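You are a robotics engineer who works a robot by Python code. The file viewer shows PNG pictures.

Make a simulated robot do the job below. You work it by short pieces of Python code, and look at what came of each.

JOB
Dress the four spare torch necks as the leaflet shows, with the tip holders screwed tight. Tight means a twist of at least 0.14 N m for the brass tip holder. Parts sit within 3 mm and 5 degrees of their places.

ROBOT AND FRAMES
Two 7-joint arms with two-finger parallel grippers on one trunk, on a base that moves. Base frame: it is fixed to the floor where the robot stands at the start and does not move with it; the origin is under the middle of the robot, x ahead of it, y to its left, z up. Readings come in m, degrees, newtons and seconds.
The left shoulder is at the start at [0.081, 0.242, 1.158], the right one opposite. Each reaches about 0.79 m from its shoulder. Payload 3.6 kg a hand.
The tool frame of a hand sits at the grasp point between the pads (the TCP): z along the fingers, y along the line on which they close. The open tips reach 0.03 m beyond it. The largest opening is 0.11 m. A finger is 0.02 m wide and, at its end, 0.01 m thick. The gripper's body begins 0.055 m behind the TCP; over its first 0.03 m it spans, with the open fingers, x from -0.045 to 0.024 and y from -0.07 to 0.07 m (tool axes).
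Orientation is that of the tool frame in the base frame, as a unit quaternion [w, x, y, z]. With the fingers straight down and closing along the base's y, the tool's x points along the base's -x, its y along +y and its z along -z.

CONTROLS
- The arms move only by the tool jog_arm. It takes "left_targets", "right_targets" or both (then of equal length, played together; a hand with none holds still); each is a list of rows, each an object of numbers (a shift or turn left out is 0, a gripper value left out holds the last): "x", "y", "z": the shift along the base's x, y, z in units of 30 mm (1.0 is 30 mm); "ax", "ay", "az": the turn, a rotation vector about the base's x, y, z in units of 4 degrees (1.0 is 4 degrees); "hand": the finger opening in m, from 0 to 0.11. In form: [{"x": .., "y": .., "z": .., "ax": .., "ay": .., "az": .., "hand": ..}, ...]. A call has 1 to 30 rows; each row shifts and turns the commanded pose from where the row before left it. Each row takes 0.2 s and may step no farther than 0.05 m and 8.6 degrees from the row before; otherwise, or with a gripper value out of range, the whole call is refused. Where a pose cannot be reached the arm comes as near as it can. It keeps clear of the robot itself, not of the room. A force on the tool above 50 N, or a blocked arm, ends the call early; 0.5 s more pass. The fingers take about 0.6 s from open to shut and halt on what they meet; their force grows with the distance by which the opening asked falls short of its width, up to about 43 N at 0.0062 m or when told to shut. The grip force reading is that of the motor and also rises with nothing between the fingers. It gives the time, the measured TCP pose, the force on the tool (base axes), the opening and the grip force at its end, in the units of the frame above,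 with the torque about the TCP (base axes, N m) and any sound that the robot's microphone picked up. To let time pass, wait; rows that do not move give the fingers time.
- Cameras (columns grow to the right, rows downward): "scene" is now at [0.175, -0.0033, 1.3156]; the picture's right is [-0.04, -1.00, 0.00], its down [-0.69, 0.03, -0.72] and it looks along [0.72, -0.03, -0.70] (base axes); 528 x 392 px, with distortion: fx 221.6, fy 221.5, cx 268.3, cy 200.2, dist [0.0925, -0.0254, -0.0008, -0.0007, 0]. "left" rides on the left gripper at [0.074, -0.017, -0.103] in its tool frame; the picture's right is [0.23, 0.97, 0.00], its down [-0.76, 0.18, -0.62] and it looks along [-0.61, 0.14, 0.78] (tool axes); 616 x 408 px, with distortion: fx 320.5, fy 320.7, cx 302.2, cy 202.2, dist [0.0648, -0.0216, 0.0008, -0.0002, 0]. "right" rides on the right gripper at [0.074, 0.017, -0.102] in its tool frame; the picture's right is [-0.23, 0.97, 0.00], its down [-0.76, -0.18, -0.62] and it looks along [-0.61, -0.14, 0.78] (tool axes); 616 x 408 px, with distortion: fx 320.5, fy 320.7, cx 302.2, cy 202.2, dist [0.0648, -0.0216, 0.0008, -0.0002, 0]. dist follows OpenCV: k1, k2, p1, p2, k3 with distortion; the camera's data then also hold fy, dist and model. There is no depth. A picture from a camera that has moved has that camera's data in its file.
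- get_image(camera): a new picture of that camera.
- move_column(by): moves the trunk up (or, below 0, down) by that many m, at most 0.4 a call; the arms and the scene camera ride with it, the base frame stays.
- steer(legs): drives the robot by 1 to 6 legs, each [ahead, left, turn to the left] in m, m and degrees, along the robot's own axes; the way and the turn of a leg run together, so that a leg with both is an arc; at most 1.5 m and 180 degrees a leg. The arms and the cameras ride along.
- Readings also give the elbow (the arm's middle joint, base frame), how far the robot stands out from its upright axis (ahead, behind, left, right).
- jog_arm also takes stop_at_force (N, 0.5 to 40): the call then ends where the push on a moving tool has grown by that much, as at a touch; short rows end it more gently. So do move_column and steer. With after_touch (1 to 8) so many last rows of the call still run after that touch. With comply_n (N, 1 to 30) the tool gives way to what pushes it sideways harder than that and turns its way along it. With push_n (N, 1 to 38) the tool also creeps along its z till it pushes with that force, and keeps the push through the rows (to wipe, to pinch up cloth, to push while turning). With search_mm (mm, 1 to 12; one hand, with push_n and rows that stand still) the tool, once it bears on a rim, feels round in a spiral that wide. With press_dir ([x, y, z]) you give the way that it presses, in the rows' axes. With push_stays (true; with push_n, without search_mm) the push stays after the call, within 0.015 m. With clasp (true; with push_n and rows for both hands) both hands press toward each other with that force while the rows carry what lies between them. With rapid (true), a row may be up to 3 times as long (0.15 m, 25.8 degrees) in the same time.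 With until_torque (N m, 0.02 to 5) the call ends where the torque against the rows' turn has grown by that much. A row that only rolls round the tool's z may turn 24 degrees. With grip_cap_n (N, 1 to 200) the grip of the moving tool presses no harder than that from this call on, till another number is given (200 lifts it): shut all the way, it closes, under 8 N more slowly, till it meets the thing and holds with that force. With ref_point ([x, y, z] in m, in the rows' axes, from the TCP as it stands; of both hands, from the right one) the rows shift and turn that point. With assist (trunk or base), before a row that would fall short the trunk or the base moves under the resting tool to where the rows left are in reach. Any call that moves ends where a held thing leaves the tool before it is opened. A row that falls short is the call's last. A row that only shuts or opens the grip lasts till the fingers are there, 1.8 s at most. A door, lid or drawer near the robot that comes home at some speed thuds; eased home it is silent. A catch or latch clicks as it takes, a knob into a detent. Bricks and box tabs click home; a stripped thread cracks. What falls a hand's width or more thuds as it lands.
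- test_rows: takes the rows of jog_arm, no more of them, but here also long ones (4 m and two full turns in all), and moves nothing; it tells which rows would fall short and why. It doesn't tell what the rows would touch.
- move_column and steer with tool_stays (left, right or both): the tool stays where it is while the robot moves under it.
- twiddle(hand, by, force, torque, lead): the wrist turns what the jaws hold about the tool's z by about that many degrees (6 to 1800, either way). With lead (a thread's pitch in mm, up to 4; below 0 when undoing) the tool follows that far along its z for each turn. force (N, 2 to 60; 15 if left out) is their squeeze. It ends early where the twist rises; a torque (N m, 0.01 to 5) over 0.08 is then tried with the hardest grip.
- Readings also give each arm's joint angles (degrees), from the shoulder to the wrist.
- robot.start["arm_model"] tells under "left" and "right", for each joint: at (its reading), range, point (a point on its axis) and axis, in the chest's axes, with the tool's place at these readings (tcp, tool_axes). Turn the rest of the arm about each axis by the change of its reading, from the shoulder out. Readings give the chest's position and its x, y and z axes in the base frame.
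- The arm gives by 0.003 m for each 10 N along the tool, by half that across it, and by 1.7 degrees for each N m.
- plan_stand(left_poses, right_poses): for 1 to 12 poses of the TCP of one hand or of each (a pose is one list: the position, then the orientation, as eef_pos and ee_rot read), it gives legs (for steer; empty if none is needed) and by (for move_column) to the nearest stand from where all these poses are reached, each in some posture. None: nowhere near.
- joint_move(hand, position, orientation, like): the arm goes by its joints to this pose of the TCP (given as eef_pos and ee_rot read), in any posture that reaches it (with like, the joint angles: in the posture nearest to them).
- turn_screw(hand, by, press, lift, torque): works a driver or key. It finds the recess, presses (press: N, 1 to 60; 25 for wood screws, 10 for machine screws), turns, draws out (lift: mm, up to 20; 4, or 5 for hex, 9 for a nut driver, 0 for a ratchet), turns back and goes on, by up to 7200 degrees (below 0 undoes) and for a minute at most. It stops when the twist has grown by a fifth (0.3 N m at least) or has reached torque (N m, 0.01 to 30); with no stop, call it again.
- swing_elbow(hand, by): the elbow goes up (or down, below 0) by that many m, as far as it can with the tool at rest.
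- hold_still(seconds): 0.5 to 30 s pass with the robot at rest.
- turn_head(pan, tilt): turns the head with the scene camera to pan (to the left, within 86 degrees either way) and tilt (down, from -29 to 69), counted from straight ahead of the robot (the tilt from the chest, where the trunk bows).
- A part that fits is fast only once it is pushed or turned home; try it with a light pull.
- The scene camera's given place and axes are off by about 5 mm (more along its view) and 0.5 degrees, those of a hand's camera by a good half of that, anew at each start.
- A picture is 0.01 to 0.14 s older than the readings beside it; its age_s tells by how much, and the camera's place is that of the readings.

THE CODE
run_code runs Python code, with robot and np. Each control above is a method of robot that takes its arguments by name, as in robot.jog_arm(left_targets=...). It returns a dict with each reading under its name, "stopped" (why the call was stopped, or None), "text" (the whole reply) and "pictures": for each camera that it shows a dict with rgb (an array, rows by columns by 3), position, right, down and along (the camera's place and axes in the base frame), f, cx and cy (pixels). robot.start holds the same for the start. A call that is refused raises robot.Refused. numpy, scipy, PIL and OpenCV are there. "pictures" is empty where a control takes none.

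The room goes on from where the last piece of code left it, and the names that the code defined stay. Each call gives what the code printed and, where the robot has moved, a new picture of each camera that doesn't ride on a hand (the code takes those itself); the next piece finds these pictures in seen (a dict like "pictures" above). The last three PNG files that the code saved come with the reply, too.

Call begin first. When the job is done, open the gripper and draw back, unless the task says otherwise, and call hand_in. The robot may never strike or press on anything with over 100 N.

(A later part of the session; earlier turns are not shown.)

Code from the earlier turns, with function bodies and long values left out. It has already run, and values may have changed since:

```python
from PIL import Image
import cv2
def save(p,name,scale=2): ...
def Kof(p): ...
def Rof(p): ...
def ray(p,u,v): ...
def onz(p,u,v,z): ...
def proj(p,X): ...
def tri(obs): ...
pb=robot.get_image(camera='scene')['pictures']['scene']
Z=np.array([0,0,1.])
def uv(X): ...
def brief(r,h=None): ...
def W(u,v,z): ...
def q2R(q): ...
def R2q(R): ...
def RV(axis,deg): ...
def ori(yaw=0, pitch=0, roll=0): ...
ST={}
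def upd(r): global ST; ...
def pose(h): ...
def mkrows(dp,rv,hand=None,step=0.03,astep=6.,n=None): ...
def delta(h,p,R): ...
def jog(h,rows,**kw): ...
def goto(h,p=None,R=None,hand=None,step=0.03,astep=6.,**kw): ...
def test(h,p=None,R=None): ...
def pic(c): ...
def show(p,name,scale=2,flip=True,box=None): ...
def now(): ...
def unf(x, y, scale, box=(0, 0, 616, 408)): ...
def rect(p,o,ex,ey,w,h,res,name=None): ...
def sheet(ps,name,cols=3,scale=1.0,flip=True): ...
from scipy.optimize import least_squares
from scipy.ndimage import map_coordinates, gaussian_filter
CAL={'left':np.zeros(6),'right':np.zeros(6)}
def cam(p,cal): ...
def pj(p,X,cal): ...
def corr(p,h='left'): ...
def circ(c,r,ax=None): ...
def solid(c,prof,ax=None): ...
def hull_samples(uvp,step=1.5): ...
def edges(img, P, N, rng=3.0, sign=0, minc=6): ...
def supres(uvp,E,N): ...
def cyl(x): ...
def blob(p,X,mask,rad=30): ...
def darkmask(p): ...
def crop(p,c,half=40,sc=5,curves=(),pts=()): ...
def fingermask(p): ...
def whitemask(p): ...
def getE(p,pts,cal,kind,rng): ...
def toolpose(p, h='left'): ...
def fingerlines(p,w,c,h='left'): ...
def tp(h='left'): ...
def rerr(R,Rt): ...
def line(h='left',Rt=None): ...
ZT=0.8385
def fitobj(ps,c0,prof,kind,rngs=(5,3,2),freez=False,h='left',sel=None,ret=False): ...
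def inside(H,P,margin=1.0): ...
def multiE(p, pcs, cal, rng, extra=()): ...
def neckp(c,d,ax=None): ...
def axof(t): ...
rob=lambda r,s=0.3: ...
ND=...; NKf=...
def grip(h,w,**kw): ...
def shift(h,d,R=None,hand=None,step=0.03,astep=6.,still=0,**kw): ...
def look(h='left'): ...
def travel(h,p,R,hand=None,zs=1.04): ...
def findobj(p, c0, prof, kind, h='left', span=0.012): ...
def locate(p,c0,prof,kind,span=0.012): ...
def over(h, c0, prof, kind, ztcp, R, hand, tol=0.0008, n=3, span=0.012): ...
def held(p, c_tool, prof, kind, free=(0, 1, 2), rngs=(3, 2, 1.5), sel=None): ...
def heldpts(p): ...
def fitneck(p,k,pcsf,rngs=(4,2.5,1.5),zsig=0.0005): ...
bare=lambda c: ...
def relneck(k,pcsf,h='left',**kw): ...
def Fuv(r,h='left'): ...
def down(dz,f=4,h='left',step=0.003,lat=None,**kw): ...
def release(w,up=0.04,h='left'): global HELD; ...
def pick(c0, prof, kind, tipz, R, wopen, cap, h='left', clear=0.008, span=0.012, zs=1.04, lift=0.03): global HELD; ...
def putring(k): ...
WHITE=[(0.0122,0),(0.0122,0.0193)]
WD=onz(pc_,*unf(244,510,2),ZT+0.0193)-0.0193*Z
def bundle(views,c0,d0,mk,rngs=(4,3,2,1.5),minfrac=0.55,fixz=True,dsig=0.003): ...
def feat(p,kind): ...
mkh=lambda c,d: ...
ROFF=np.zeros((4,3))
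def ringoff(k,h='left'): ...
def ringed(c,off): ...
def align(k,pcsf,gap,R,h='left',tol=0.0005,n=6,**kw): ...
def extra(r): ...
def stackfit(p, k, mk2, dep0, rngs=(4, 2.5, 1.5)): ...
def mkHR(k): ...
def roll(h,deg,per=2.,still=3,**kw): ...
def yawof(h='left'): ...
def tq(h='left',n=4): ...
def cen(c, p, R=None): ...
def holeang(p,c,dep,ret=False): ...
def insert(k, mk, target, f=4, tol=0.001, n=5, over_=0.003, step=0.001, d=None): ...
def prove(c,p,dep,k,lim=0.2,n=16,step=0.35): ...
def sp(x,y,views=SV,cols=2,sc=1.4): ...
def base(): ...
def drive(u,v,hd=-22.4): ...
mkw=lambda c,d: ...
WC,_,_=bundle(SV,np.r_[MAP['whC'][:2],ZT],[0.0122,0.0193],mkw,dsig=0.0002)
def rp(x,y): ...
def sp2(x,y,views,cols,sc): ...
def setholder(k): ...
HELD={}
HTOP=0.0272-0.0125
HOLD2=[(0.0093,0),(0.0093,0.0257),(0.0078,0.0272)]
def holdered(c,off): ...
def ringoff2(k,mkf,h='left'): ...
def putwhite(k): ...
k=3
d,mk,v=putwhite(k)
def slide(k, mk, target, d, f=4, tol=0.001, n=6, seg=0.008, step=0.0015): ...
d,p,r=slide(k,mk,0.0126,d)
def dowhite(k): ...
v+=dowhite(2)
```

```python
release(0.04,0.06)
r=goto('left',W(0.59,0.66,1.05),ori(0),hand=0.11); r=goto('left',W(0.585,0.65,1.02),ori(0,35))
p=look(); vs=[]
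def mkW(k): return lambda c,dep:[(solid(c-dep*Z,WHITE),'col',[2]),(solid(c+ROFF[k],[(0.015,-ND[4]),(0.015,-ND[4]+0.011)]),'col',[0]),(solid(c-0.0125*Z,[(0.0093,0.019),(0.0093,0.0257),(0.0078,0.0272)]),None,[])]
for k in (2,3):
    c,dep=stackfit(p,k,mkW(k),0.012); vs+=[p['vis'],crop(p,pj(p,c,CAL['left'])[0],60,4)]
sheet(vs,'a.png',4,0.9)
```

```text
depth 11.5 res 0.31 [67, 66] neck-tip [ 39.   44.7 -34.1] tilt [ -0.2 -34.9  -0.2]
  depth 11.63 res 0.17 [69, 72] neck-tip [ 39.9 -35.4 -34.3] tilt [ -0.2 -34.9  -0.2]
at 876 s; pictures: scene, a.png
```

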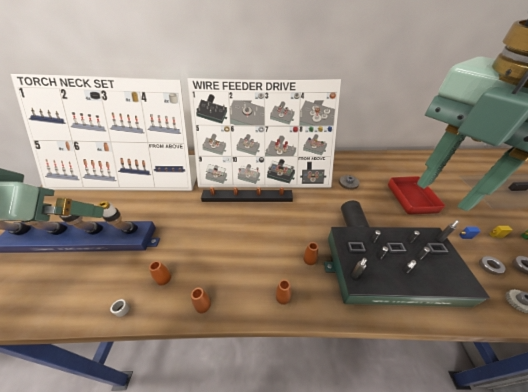

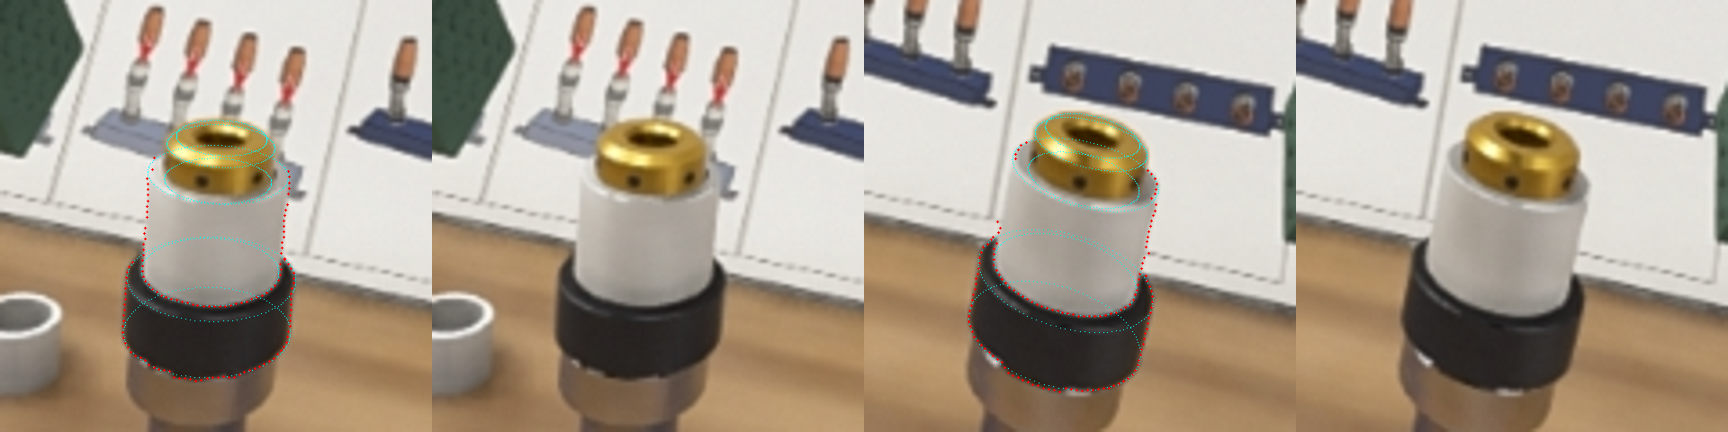

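```python
def dowhite(k):
    d,mk,v=putwhite(k)
    if d[2]<-HTOP+0.0035:
        d,p,r=insert(k,mk,-HTOP+0.005,f=3,d=d,n=3,over_=0.001)
        if d[2]<-HTOP+0.0035: sheet(v+[p['vis']],'a.png',4,0.8); raise RuntimeError('not entered')
    d,p,r=slide(k,mk,0.0115,d); v.append(p['vis'])
    if abs(d[2]-0.0115)>0.0013: sheet(v,'a.png',4,0.8); raise RuntimeError('depth')
    release(0.04,0.05); return v
r=goto('left',W(0.60,0.68,1.08),ori(0),hand=0.045)
r=goto('left',W(0.66,0.74,1.08),ori(-90),step=0.04,astep=8)
print(test('left',WD+0.2*Z,ori(-170))); print(test('left',WD+0.035*Z,ori(-170)))
v=pick(WD,WHITE,'white',0.005,ori(-170),0.045,10,zs=1.07); sheet(v,'a.png',2,0.7); print(ST['left_joint angles'])
```

```text
every row is in reach
every row is in reach
  off [  0.7   1.3 -14.1] res 0.08 tilt [-0.06  0.26  0.  ]
  off [ 0.  -0.9  1.1] res 0.16 tilt [-0.05  0.41  0.03]
  at grip [ -0.7  -0.4 -35.4] 0.14
  grip w 0.0233 f 9.0 F [ 0.3 -0.1  0.1]
  held [-0.4  0.  35.4] [-0.5 -0.3 35.8] 0.07 [-0.4 -0.3 35.6] 0.08 w 0.0233
[80.4, 38.8, -45.0, 32.9, 92.9, -115.1, -145.2]
at 892 s; pictures: scene, a.png
```

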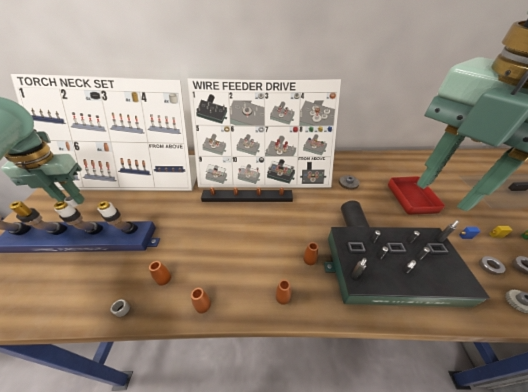

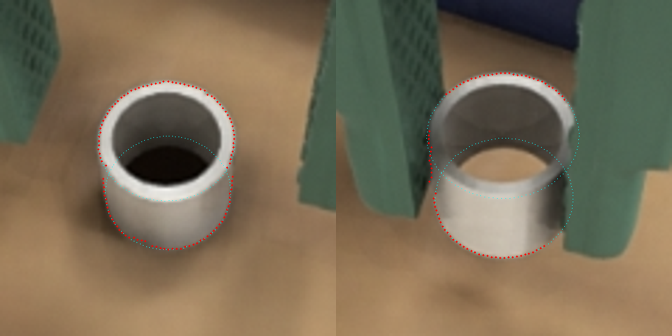

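```python
r=goto('left',np.r_[pose('left')[0][:2],1.07],stop_at_force=10); brief(r,'left')
r=goto('left',W(0.68,0.82,1.07),ori(-85),step=0.04,astep=8)
v=dowhite(0); sheet(v,'a.png',4,0.7)
WA=np.array([0.6633,0.3332,ZT]); print(test('left',WA+0.035*Z,ori(0)))
```

```text
t=899.5 stop=None
 left: pos=[0.9895 0.4442 1.0708] q=[-0.001  0.994 -0.11  -0.002] F=[ 0.1 -0.3  0.2] T=[-0.02 -0.01  0.  ] w=0.0233 gf=8.8 J=[100.9, 36.9, -46.8, 27.6, 105.1, -141.6, -131.1]
 left joints allow a turn about the tool's z of: [40.0, -310.0]
  ring offset [0.65 0.04 0.  ] -> [ 0.35 -0.17  0.  ] [61, 73] 0.24
  neck-part [  0.57  -0.17 -48.18] res 0.17 131 tilt [-0.03  0.21] map [ 0.1 -0.5 -0. ]
  neck-part [  0.75  -0.17 -17.41] res 0.16 114 tilt [0.03 0.18] map [-0.1 -0.8  0.4]
  neck-part [  0.56   0.14 -17.47] res 0.17 114 tilt [0.01 0.17] map [-0.1 -0.7  0.3]
  neck-part [ -0.12   0.15 -18.19] res 0.16 118 tilt [-0.08  0.24] map [ 0.4 -0.5 -0.1]
  down 9.5 stop: stopped in row 5 (left hand): the force on the tool changed by as much as was asked; the commanded pose now lies on the row's line, as far along as the tool got F [ 0.1 -0.2  1.6] z 1.0125 w 0.0233 []
  neck-part [ -1.33  -0.15 -15.76] res 0.15 120 tilt [-0.05  0.25] map [-0.7 -0.1  0.5]
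  down 7.1 stop: None F [1.1 0.7 0.5] z 1.0059 w 0.0233 []
  neck-part [ 0.66  0.19 -8.74] res 0.17 94 tilt [-0.08  0.1 ] map [ 0.4 -1.1  0.1]
  down 8.0 stop: None F [ 0.   0.3 -0.3] z 0.9981 w 0.0233 []
  neck-part [ 0.63  0.28 -0.88] res 0.14 76 tilt [-0.02  0.18] map [ 0.3 -0.8 -0.1]
  down 8.0 stop: None F [-0.1 -0.2  0.1] z 0.9897 w 0.0233 []
  neck-part [0.37 0.34 7.03] res 0.1 56 tilt [-0.06  0.09] map [-0.5 -0.8  0.5]
  down 7.5 stop: stopped in row 5 (left hand): the force on the tool changed by as much as was asked; the commanded pose now lies on the row's line, as far along as the tool got F [-0.2  0.2  1.1] z 0.9856 w 0.0233 []
  neck-part [ 0.12  0.18 11.37] res 0.12 63 tilt [-0.06  0.08] map [-0.8 -1.7 -0. ]
every row is in reach
at 923 s; pictures: scene, a.png
```

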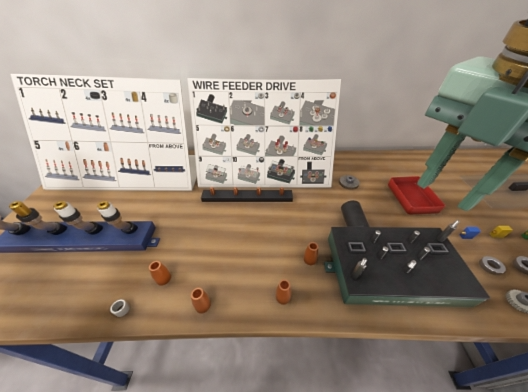

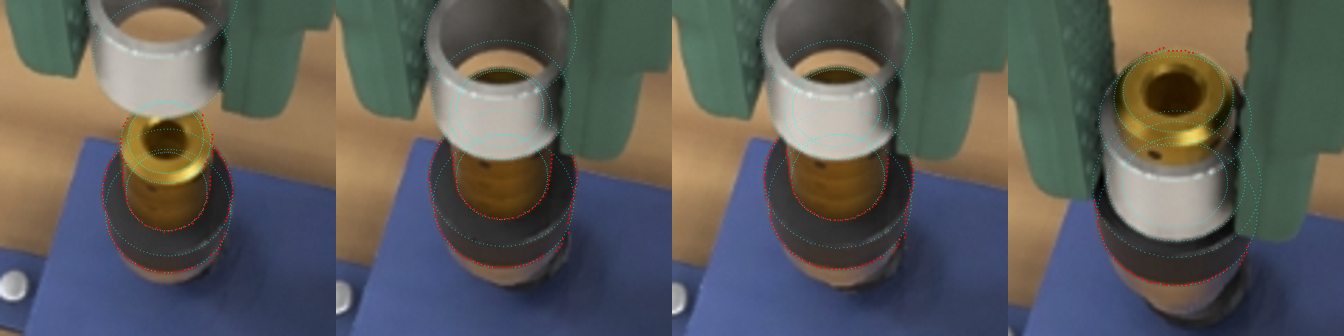

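```python
v=pick(WA,WHITE,'white',0.005,ori(0),0.045,10,zs=1.06); print(ST['left_joint angles'])
v+=dowhite(1); sheet(v,'a.png',6,0.6)
```

```text
off [ -2.5   0.6 -10.6] res 0.15 tilt [ 0.04  0.15 -0.1 ]
  off [ 1.   0.7 -0.8] res 0.13 tilt [ 0.06  0.1  -0.04]
  off [-0.1 -0.4 -0.5] res 0.13 tilt [-0.02 -0.05 -0.06]
  at grip [ -0.4  -0.  -35.9] 0.19
  grip w 0.0239 f 9.8 F [ 0.1 -0.   0.2]
  held [ 0.4  0.  35.9] [ 0.7 -0.2 36.7] 0.07 [ 1.  -0.3 36.3] 0.11 w 0.0239
[85.3, 72.7, -89.0, 137.3, 109.4, -101.9, 96.5]
  ring offset [ 0.36 -0.1   0.  ] -> [-0.11 -0.16  0.  ] [60, 72] 0.29
  neck-part [  0.83   1.09 -50.07] res 0.22 131 tilt [-0.13 -0.08] map [-0.3 -1.5  0.5]
  neck-part [ -0.03   0.19 -18.64] res 0.2 123 tilt [-0.04 -0.1 ] map [ 0.8  0.1 -0.2]
  down 9.9 stop: stopped in row 5 (left hand): the force on the tool changed by as much as was asked; the commanded pose now lies on the row's line, as far along as the tool got F [-0.8  0.3  2. ] z 1.013 w 0.0239 []
  neck-part [ -1.63  -0.11 -15.32] res 0.21 121 tilt [-0.15 -0.08] map [-1.  -1.3 -0.2]
  down 6.6 stop: stopped in row 2 (left hand): the force on the tool changed by as much as was asked; the commanded pose now lies on the row's line, as far along as the tool got F [-0.8  0.1  1.3] z 1.012 w 0.0239 []
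  neck-part [ -0.77  -0.09 -14.68] res 0.24 118 tilt [-0.09 -0.05] map [-0.9 -1.3  0.1]
  down 6.0 stop: stopped in row 3 (left hand): the force on the tool changed by as much as was asked; the commanded pose now lies on the row's line, as far along as the tool got F [-3.  -0.1 -0.9] z 1.012 w 0.0239 []
  neck-part [  0.03  -0.42 -14.47] res 0.23 110 tilt [-0.16 -0.08] map [ 0.4 -0.3  0. ]
  down 5.8 stop: None F [-1.  -0.1  0.4] z 1.0069 w 0.0239 []
  neck-part [ 0.35 -0.37 -9.69] res 0.2 106 tilt [-0.07 -0.1 ] map [0.2 0.3 0.5]
  down 8.0 stop: None F [-1.7 -0.2  0.8] z 0.9992 w 0.0239 []
  neck-part [-0.06 -0.28 -1.48] res 0.14 83 tilt [-0.07 -0.09] map [ 0.8 -0.2 -0.1]
  down 8.0 stop: None F [-1.3 -0.6  0.3] z 0.9917 w 0.0239 []
  neck-part [ 0.18 -0.09  6.36] res 0.14 60 tilt [ 0.02 -0.1 ] map [-0.2  0.1 -0.4]
  down 8.1 stop: stopped in row 7 (left hand): the force on the tool changed by as much as was asked; the commanded pose now lies on the row's line, as far along as the tool got F [-0.9  0.1  0.3] z 0.9861 w 0.0239 []
  neck-part [-0.29 -0.08 11.85] res 0.13 64 tilt [-0.06 -0.1 ] map [-0.1 -1.2 -1.1]
at 956 s; pictures: scene, a.png
```

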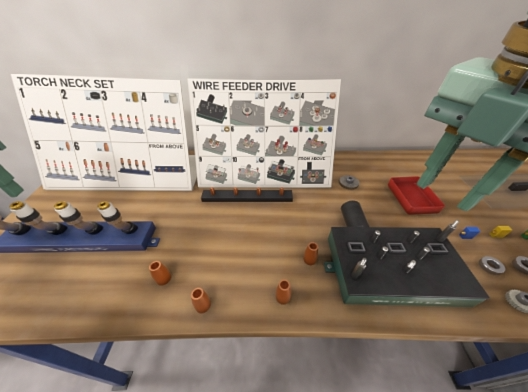

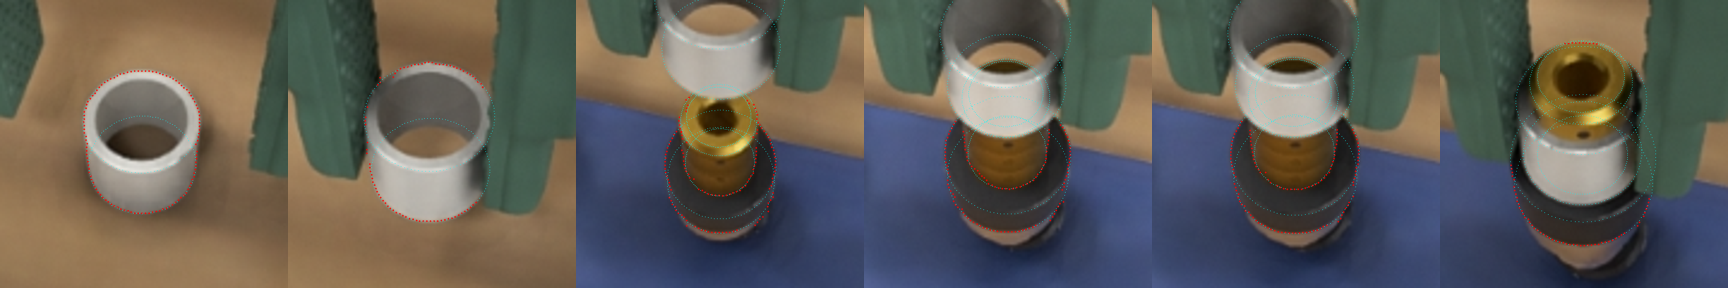

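```python
r=goto('left',W(0.56,0.72,1.07),ori(0),hand=0.11)
print(test('left',W(0.46,0.70,1.05),ori(-100)))
r=goto('left',W(0.46,0.70,1.05),ori(-100),step=0.04,astep=8); brief(r,'left')
p=look(); show(p,'a.png',2); pT=corr(p)
im=np.array(Image.open('a.png'))
for uu,zz,col in [(0.433,ZT,(255,0,0)),(0.38,ZT,(0,255,255)),(0.33,ZT,(255,255,0)),(0.28,ZT,(255,0,255))]:
    q=proj(pT,[W(uu,v_,zz) for v_ in np.linspace(0.1,0.45,15)])
    for a,b in q: cv2.circle(im,(int((615.5-a)*2),int((407.5-b)*2)),3,col,-1)
Image.fromarray(im).save('a.png')
for z in (0.12,0.2,0.3): print(z,uv(onz(pb,160,120,z)),uv(onz(pb,425,222,z)))
```

```text
every row is in reach
t=960.4 stop=None
 left: pos=[0.6937 0.4702 1.0472] q=[0.001 0.877 0.48  0.003] F=[ 1.1  0.1 -1.2] T=[0.02 0.01 0.04] w=0.1101 gf=0.1 J=[98.0, 97.1, -71.0, 129.8, 147.4, -129.0, -20.1]
 left joints allow a turn about the tool's z of: [150.0, -250.0]
0.12 [0.7895 1.0718 0.12  ] [ 0.7545 -0.5751  0.12  ]
0.2 [0.7446 1.002  0.2   ] [ 0.712  -0.5317  0.2   ]
0.3 [0.6884 0.9149 0.3   ] [ 0.6588 -0.4775  0.3   ]
at 960 s; pictures: scene, a.png
```

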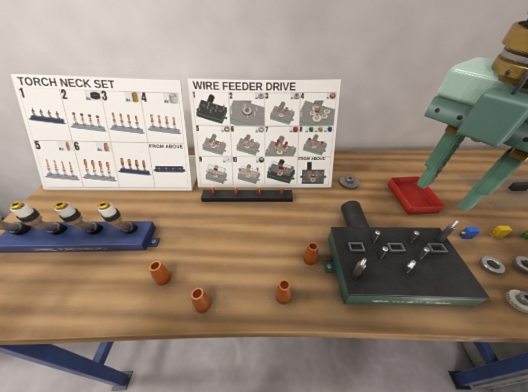

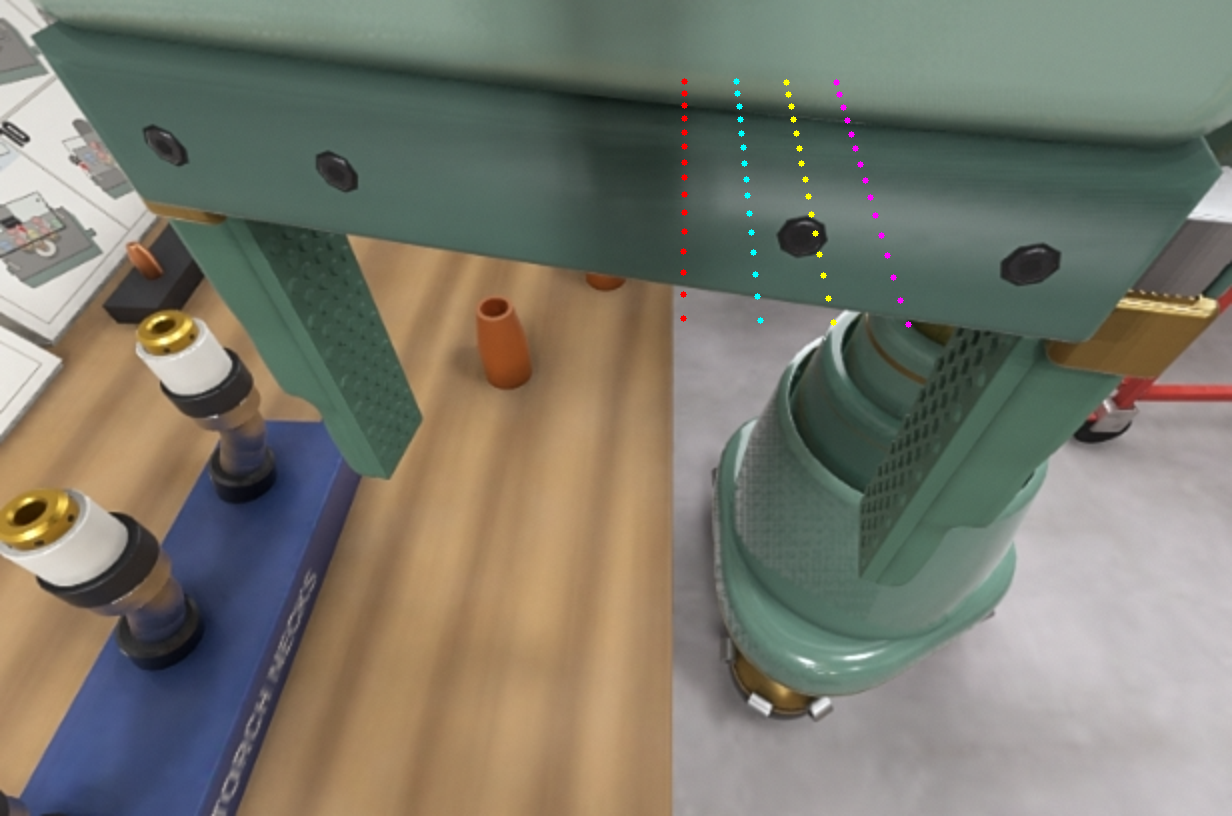

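```python
r=goto('left',W(0.60,0.56,1.07),ori(-20),step=0.04,astep=8)
drive(0.19,0.21)
TV=[]
for (u,v,z,yaw,pt) in [(0.74,0.44,0.99,0,0),(0.785,0.41,0.95,0,0),(0.76,0.34,0.95,0,25),(0.785,0.27,0.95,0,0),(0.78,0.33,0.96,-45,0),(0.78,0.36,0.96,45,0)]:
    r=goto('left',W(u,v,z),ori(yaw,pt),hand=0.09,step=0.04,astep=8)
    if r['stopped'] or 'reach' in r['text']: brief(r,'left')
    TV.append(look())
sheet(TV,'a.png',3,1)
```

```text
base (array([0.1906, 0.208 ]), -22.4) None
at 975 s; pictures: scene, a.png
```

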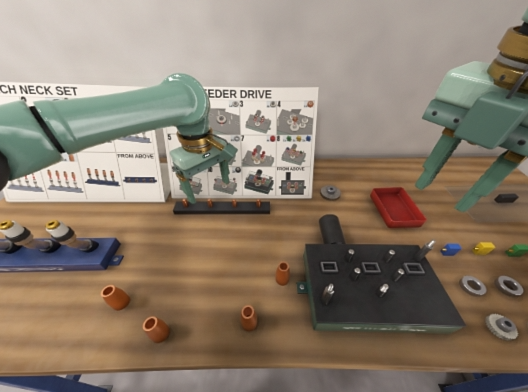

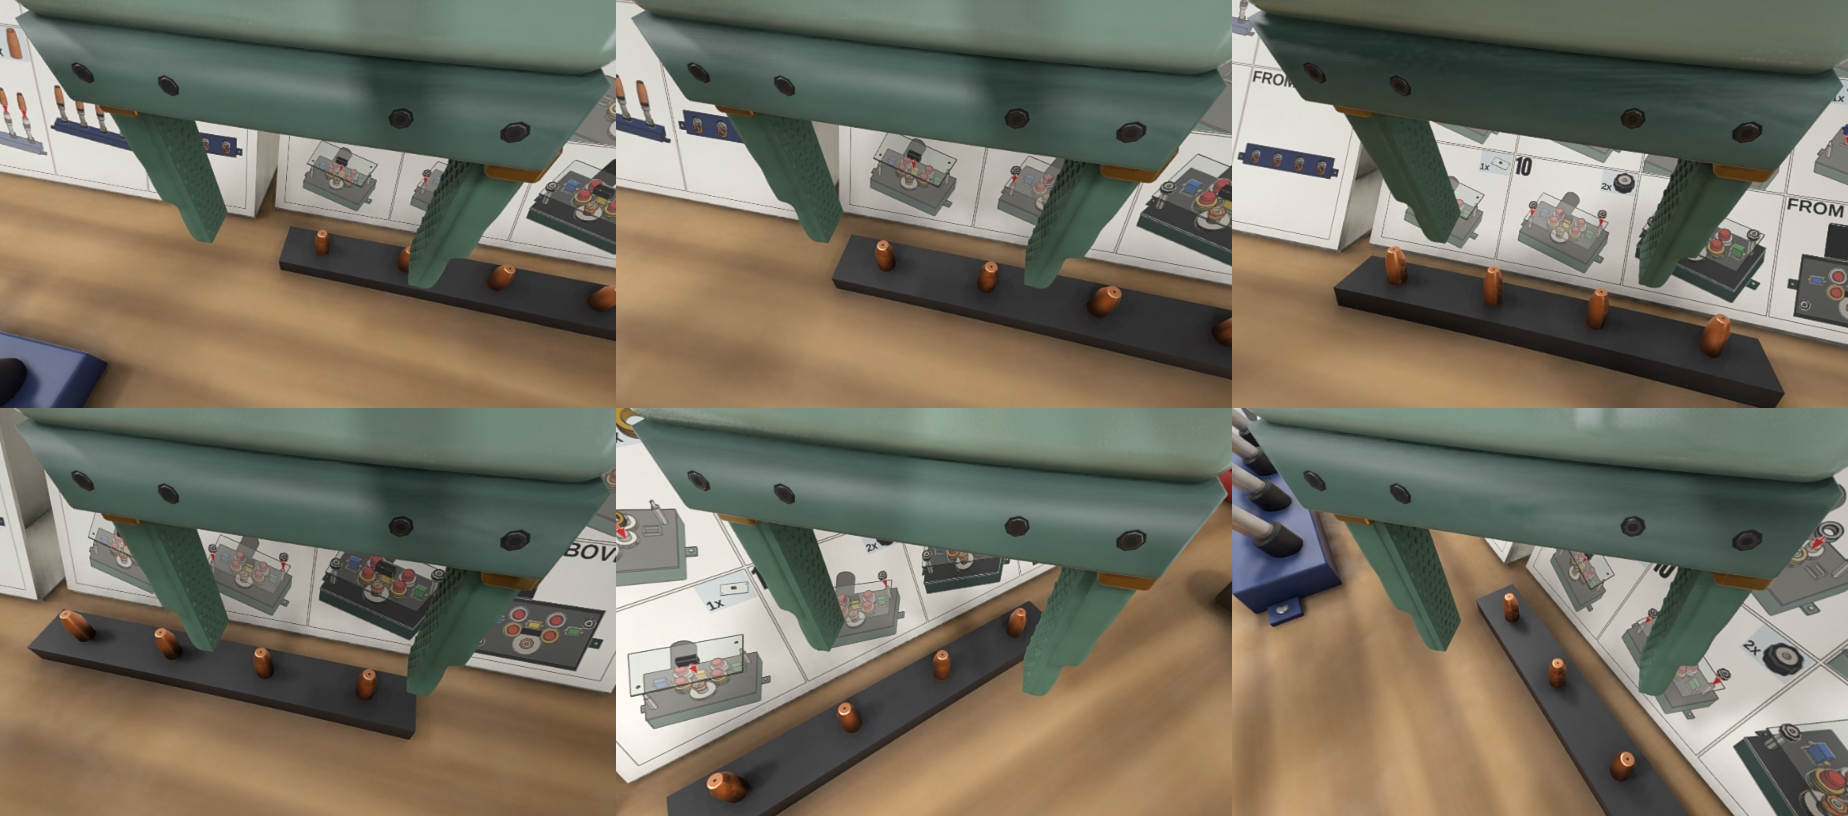

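```python
T3=lambda x,y: sp(x,y,TV,3,1)
tops=[[(322,233),(884,243),(1393,248),(66,613),(715,779),(1510,596)],[(991,265),(1493,269),(161,632),(846,707),(1557,663)],[(509,269),(1114,291),(1601,291),(261,652),(942,654),(1626,758)],[(1723,317),(370,674),(1019,612)]]
TP=[]
for l in tops:
    X,e=tri([T3(*a) for a in l]); TP.append(X); print(uv(X),(np.array(e)*1000).round(1))
X,e=tri([T3(280,261),T3(833,278),T3(1335,287),T3(29,647)]); print('rack top',uv(X),e); ZR=X[2]
mkt=lambda c,d:[(solid(c,[(d[0],0),(d[0],d[1]),(d[2],d[3])]),'copper',[])]
TB=[];vis=[]
for X in TP:
    c,d,vv=bundle(TV,np.r_[X[:2],ZR],[0.0058,0.015,0.003,X[2]-ZR],mkt,rngs=(3,2,1.5)); TB.append(c); vis+=vv[:3]
sheet(vis[:12],'a.png',4,0.8)
```

```text
[0.8001 0.4437 0.8802] [0.8 0.5 1.5 0.6 1.1 0.6]
[0.8003 0.3755 0.8802] [0.8 1.1 0.5 1.6 0.3]
[0.8008 0.3078 0.8799] [1.  0.4 0.2 0.5 0.9 0.1]
[0.8018 0.2398 0.88  ] [0.4 0.1 0.4]
rack top [0.7813 0.4755 0.8552] [0.0005933348000270106, 8.238382626537403e-05, 0.0006958516817494099, 0.0008704678932120827]
6 [0.7996 0.4437 0.8552] [ 5.8338 16.5127  3.3706 24.5681] 0.3724604766622773
4 [0.8002 0.3755 0.8552] [ 5.797  16.2076  3.5244 24.6926] 0.38485238257938287
4 [0.8005 0.3075 0.8552] [ 5.8369 15.555   3.5309 24.329 ] 0.32973744228829294
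3 [0.8007 0.2399 0.8552] [ 5.8374 16.718   3.5843 25.2879] 0.39919448469301233
at 975 s; pictures: a.png
```

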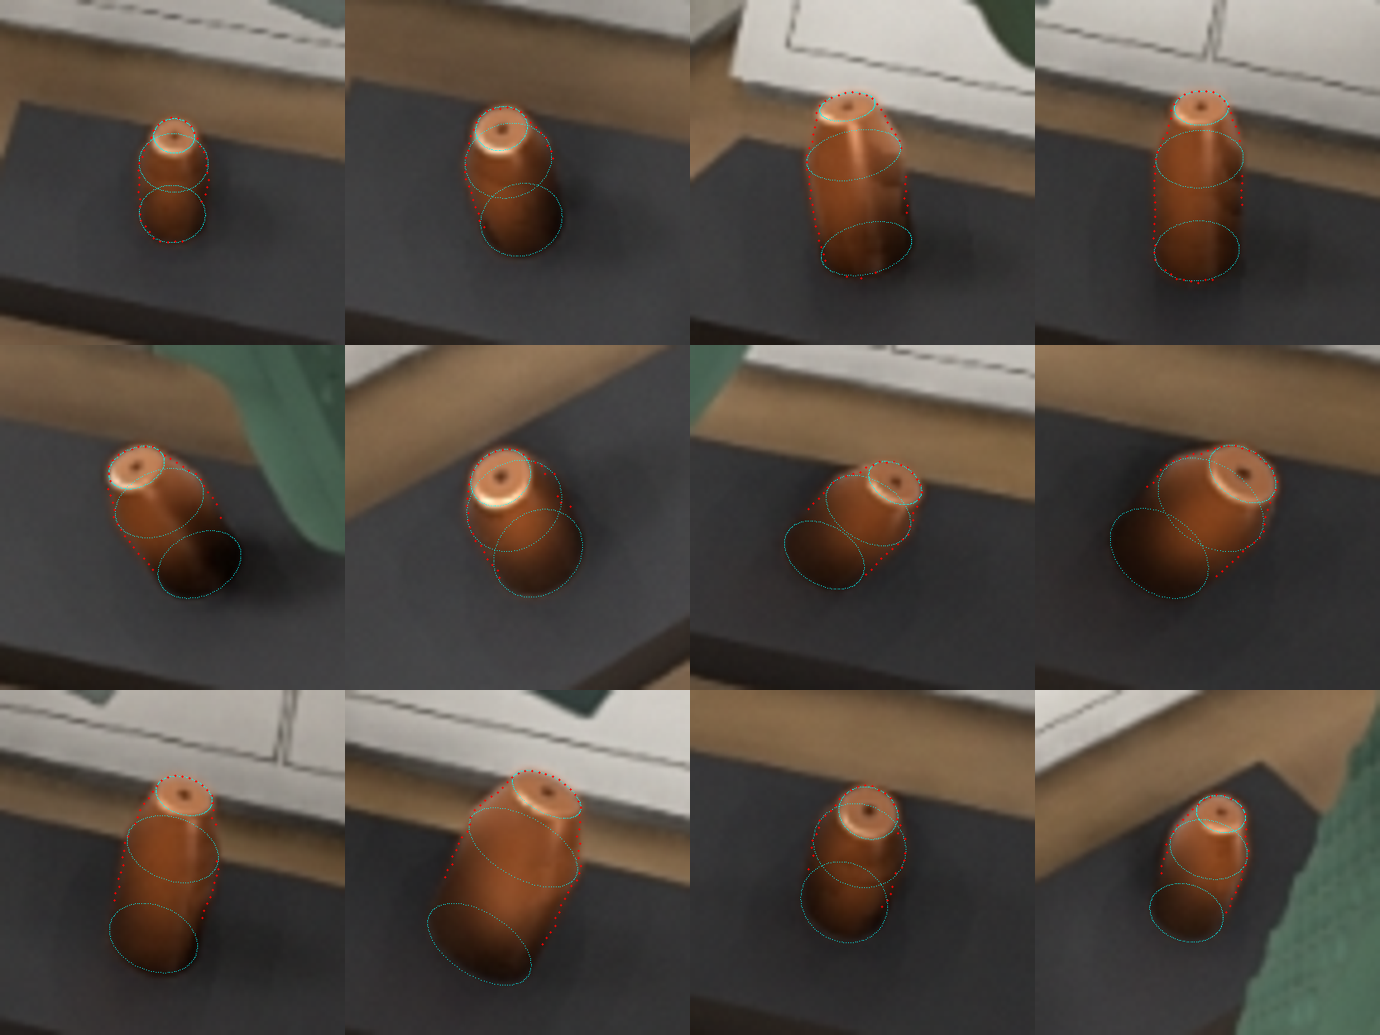

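```python
TIP=[(0.00585,0),(0.00585,0.0163),(0.0035,0.0247)]
r=goto('left',W(0.78,0.40,0.97),ori(0),hand=0.03)
v=pick(TB[0],TIP,'copper',0.003,ori(0),0.03,15,zs=0.96,lift=0.035)
p=look(); v.append(crop(p,pj(p,p['t']+p['R']@HELD['c'],CAL['left'])[0],40,6))
r=goto('left',W(0.72,0.44,0.96),ori(0)); p=look(); v.append(crop(p,pj(p,p['t']+p['R']@HELD['c'],CAL['left'])[0],40,6))
sheet(v,'a.png',4,0.9)
```

```text
off [ -0.3  -0.3 -10.7] res 0.17 tilt [ 0.48 -0.07  0.36]
  off [ 0.4 -0.2 -1.8] res 0.12 tilt [-0.34 -0.18 -0.19]
  off [-0.  -0.8 -0.7] res 0.19 tilt [0.2  0.31 0.39]
  at grip [ -0.7   0.1 -32.5] 0.17
  grip w 0.0105 f 19.6 F [ 0.1  0.1 -0.1]
  held [ 0.5  0.  32.5] [ 1.7 -0.8 31.4] 0.23 [ 1.3 -0.7 32. ] 0.23 w 0.0104
at 987 s; pictures: scene, a.png
```

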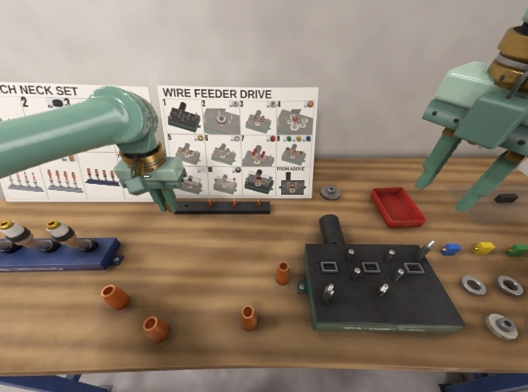

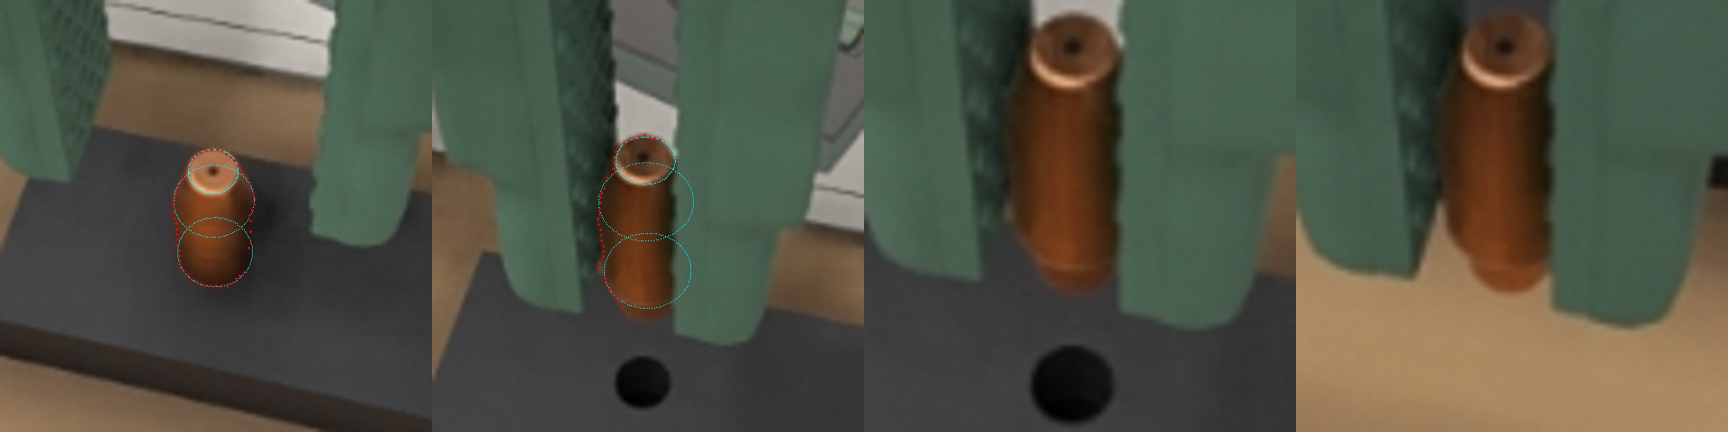

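```python
def dot(p,X,rad=4):
    q=pj(p,X,CAL[p['h']])[0]; x0,y0=int(round(q[0])),int(round(q[1])); a=p['rgb'][y0-rad:y0+rad+1,x0-rad:x0+rad+1,0].astype(float)
    a=cv2.resize(a,None,fx=8,fy=8,interpolation=cv2.INTER_CUBIC); s=gaussian_filter(a,5)-gaussian_filter(a,16); m=12
    i,j=np.unravel_index(np.argmin(s[m:-m,m:-m]),s[m:-m,m:-m].shape); return np.array([x0-rad+(j+m+0.5)/8-0.5,y0-rad+(i+m+0.5)/8-0.5])
def tool_on_z(p,q,z):
    o,d=ray(corr(p,p['h']),*q); o=p['R'].T@(o-p['t']); d=p['R'].T@d; return o+d*(z-o[2])/d[2]
q=dot(p,p['t']+p['R']@(HELD['c']-[0,0,0.0247])); print(q,[tool_on_z(p,q,z)*1000 for z in (0.007,0.0078,0.0086)])
top=tool_on_z(p,q,0.0078)
def tippcs(p,top,L=0.008,rs=0.0036,H=0.0255):
    ax=-p['R'][:,2]; c=p['t']+p['R']@(top+[0,0,H])
    return [solid(c,[(0.00585,0),(0.00585,H-0.0084),(0.0035,H)],ax),solid(c,[(rs,0),(rs,-L)],ax)]
sheet([crop(p,pj(p,p['t']+p['R']@HELD['c'],CAL['left'])[0]+[0,10],40,10,[pj(p,a,CAL['left']) for a in tippcs(p,top,L,0.0036,H)],[[q]]) for L,H in [(0.008,0.0255),(0.009,0.0265)]],'a.png',2)
```

```text
[305.6875 190.8125] [array([ 1.1389, -0.4218,  7.    ]), array([ 0.5615, -0.2695,  7.8   ]), array([-0.0159, -0.1173,  8.6   ])]
at 987 s; pictures: a.png
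```

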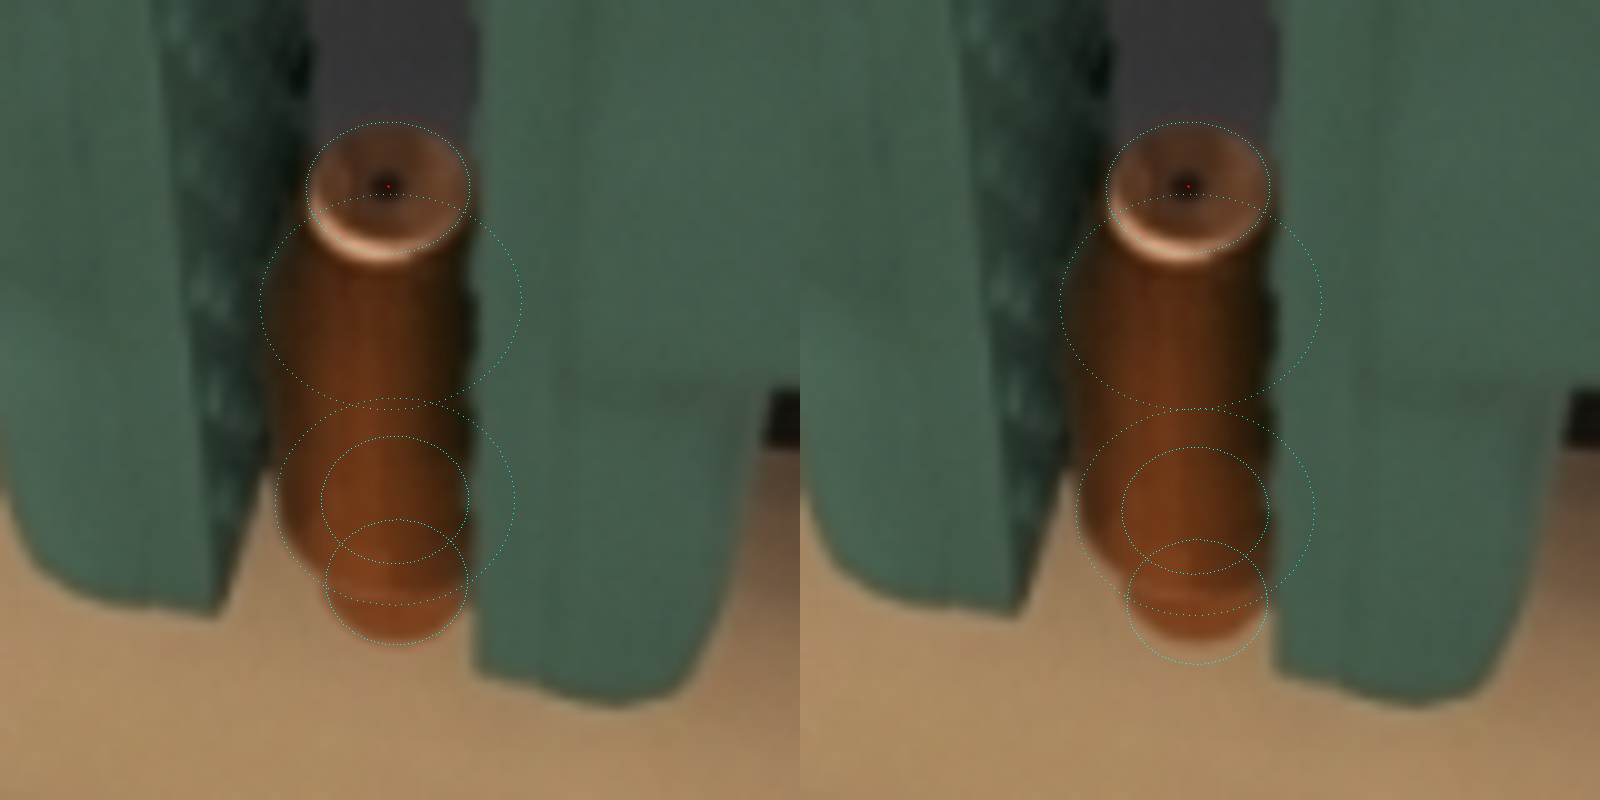

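```python
TIPF=[(0.0036,0),(0.00585,0.008),(0.00585,0.025),(0.0035,0.0333)]
HELD=dict(c=top+[0,0,0.0333],prof=TIPF)
def dressed(c,off):
    return [(solid(c-0.0125*Z,[(0.0093,0.0203),(0.0093,0.0257),(0.0078,0.0272)]),'yellow',[3]),
            (solid(c+off,[(0.015,-ND[4]),(0.015,-ND[4]+0.011)]),'col',[0,2]),
            (solid(c-0.0115*Z,[(0.0124,0),(0.0124,0.0193)]),None,[]),
            (solid(c-0.0115*Z,[(0.0093,0.018),(0.0093,0.0193)]),None,[])]
def borevis(p,k,mk):
    c,e,n=fitneck(p,k,mk); top=c+HTOP*Z
    return crop(p,pj(p,top,CAL['left'])[0],30,8,[pj(p,circ(top,0.0047),CAL['left']),pj(p,circ(top,0.0078),CAL['left']),pj(p,circ(p['t']+p['R']@HELD['c'],0.0036),CAL['left'])])
def puttip(k):
    travel('left',NKf[k]+Z*(HELD['c'][2]+HTOP+0.025),ori(),zs=1.06)
    v0=ringoff2(k,dressed); mk=lambda c:dressed(c,ROFF[k])
    d,p=relneck(k,mk); v1=borevis(p,k,mk)
    d,p=align(k,mk,HTOP+0.003,ori(),tol=0.0004); v2=borevis(p,k,mk)
    return d,mk,[v0,v1,p['vis'],v2]
k=3; d,mk,v=puttip(k); sheet(v,'a.png',4,0.9)
```

```text
ring offset [ 0.11 -0.27  0.  ] -> [ 0.45 -0.29  0.  ] [23, 56] 0.16
  neck-part [  1.67  -3.08 -40.74] res 0.11 77 tilt [-0.03  0.09] map [-1.3  0.  -0.2]
  neck-part [  1.66  -3.09 -40.69] res 0.13 78 tilt [-0.03  0.09] map [-1.3  0.  -0.1]
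  neck-part [ -1.12   0.55 -16.67] res 0.14 69 tilt [ 0.09 -0.31] map [-1.2  0.3  0.2]
  neck-part [ -1.11   0.66 -17.08] res 0.13 69 tilt [ 0.08 -0.37] map [-1.2  0.2  0.1]
  neck-part [ -0.51  -1.28 -15.75] res 0.16 76 tilt [ 0.01 -0.34] map [-0.7  0.1 -0.5]
  neck-part [ -0.49  -1.25 -15.74] res 0.13 75 tilt [ 0.01 -0.33] map [-0.7  0.2 -0.5]
  neck-part [  0.31   0.23 -16.  ] res 0.16 68 tilt [ 0.05 -0.36] map [ 0.3 -1.4 -0.6]
at 994 s; pictures: scene, a.png
```

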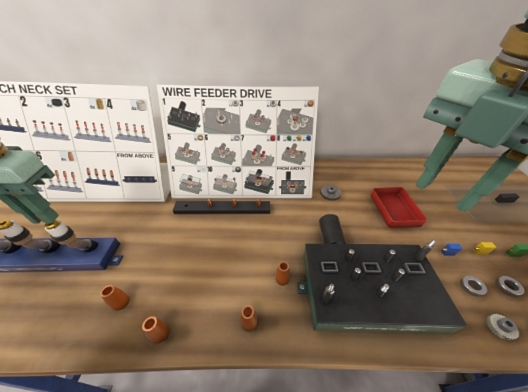

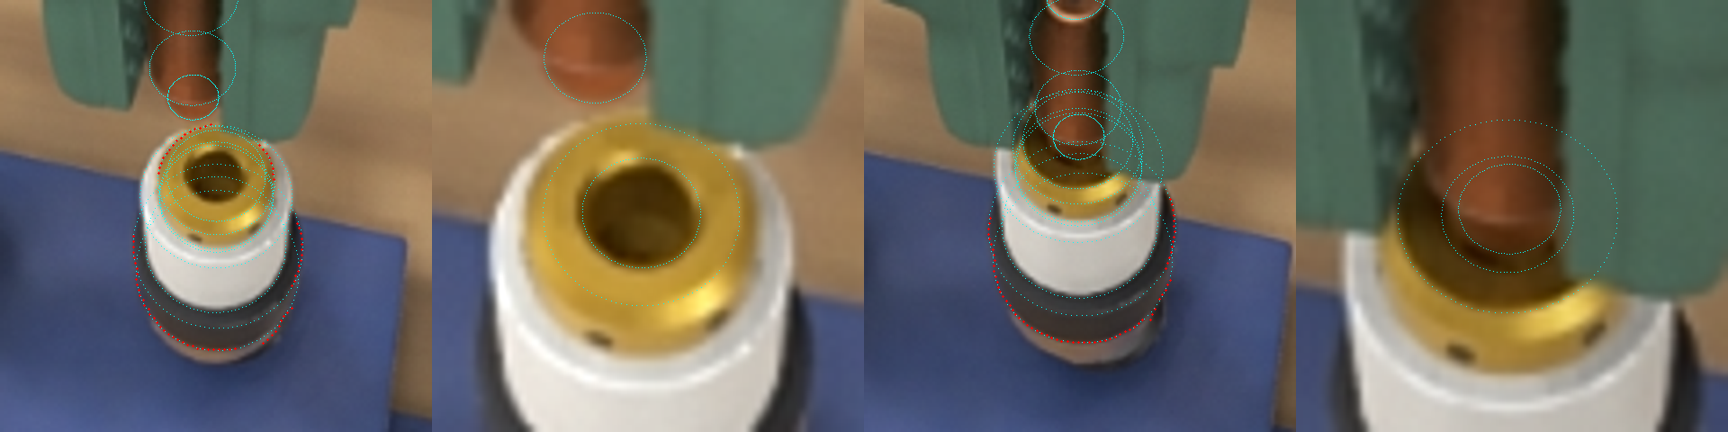

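```python
r=down(0.012,f=3,step=0.001); d,p=relneck(k,mk); print('in',(d[2]+HTOP)*1000,extra(r))
q=dot(p,p['t']+p['R']@(HELD['c']-[0,0,0.0333])); print(q)
sheet([p['vis'],crop(p,pj(p,NKf[k]+HTOP*Z,CAL['left'])[0],30,8)],'a.png',2)
```

```text
down 12.0 stop: stopped in row 10 (left hand): the force on the tool changed by as much as was asked; the commanded pose now lies on the row's line, as far along as the tool got F [-1.8 -0.   1.6] z 1.0093 w 0.0105 []
  neck-part [-0.07  0.11 -7.16] res 0.16 69 tilt [ 0.02 -0.31] map [-0.5  0.4  0.2]
in 7.544577024449501 left joints allow a turn about the tool's z of: [270.0, -100.0] | stopped in row 10 (left hand): the force on the tool changed by as much as was asked; the commanded pose now lies on the row's line, as far along as the tool got
[305.6875 190.9375]
at 996 s; pictures: scene, a.png
```

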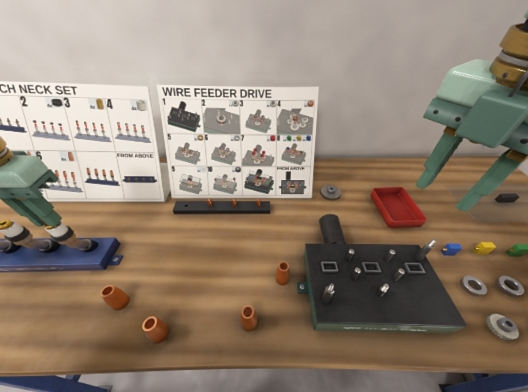

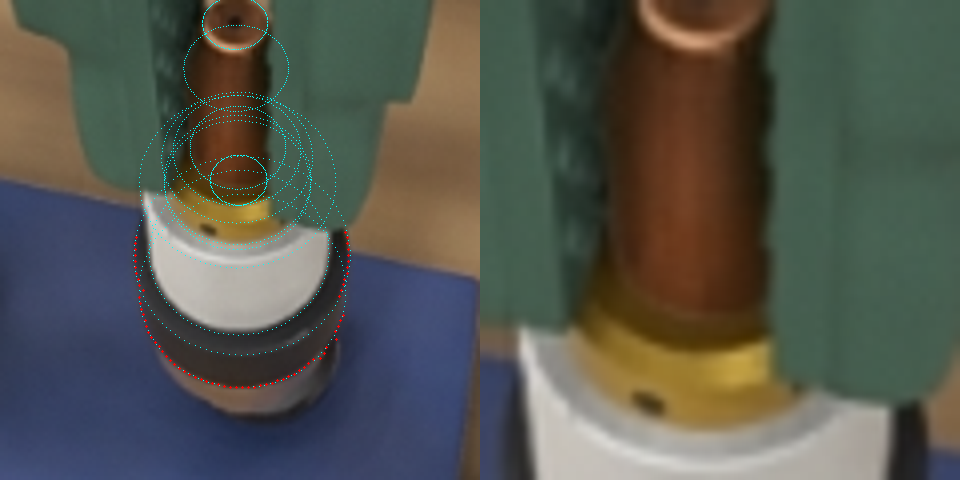

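```python
r=down(0.003,f=6,step=0.0005); d,p=relneck(k,mk); print('in',(d[2]+HTOP)*1000,extra(r)); print(dot(p,p['t']+p['R']@(HELD['c']-[0,0,0.0333])))
release(0.028,0.06)
r=goto('left',W(0.58,0.63,1.07),ori(0),hand=0.11); r=goto('left',W(0.575,0.63,1.04),ori(0,42)); brief(r,'left')
p=look(); sheet([crop(p,pj(p,NKf[3]+HTOP*Z,CAL['left'])[0],60,7)],'a.png',1)
```

```text
down 3.0 stop: stopped in row 7 (left hand): the force on the tool changed by as much as was asked; the commanded pose now lies on the row's line, as far along as the tool got F [0.2 0.6 1.5] z 1.0092 w 0.0104 []
  neck-part [ 0.03  0.34 -6.95] res 0.15 68 tilt [ 0.06 -0.35] map [-0.5  0.4  0.2]
in 7.753069230213523 left joints allow a turn about the tool's z of: [270.0, -100.0] | stopped in row 7 (left hand): the force on the tool changed by as much as was asked; the commanded pose now lies on the row's line, as far along as the tool got
[305.8125 191.1875]
t=1004.6 stop=None
 left: pos=[0.7711 0.3599 1.04  ] q=[ 0.353  0.182  0.915 -0.067] F=[-0.3  0.1 -0.2] T=[ 0.01 -0.05 -0.01] w=0.1096 gf=0.0 J=[110.0, 110.5, -92.1, 142.4, 89.9, -73.1, 57.0]
 left joints allow a turn about the tool's z of: [220.0, -110.0]
at 1005 s; pictures: scene, a.png
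```

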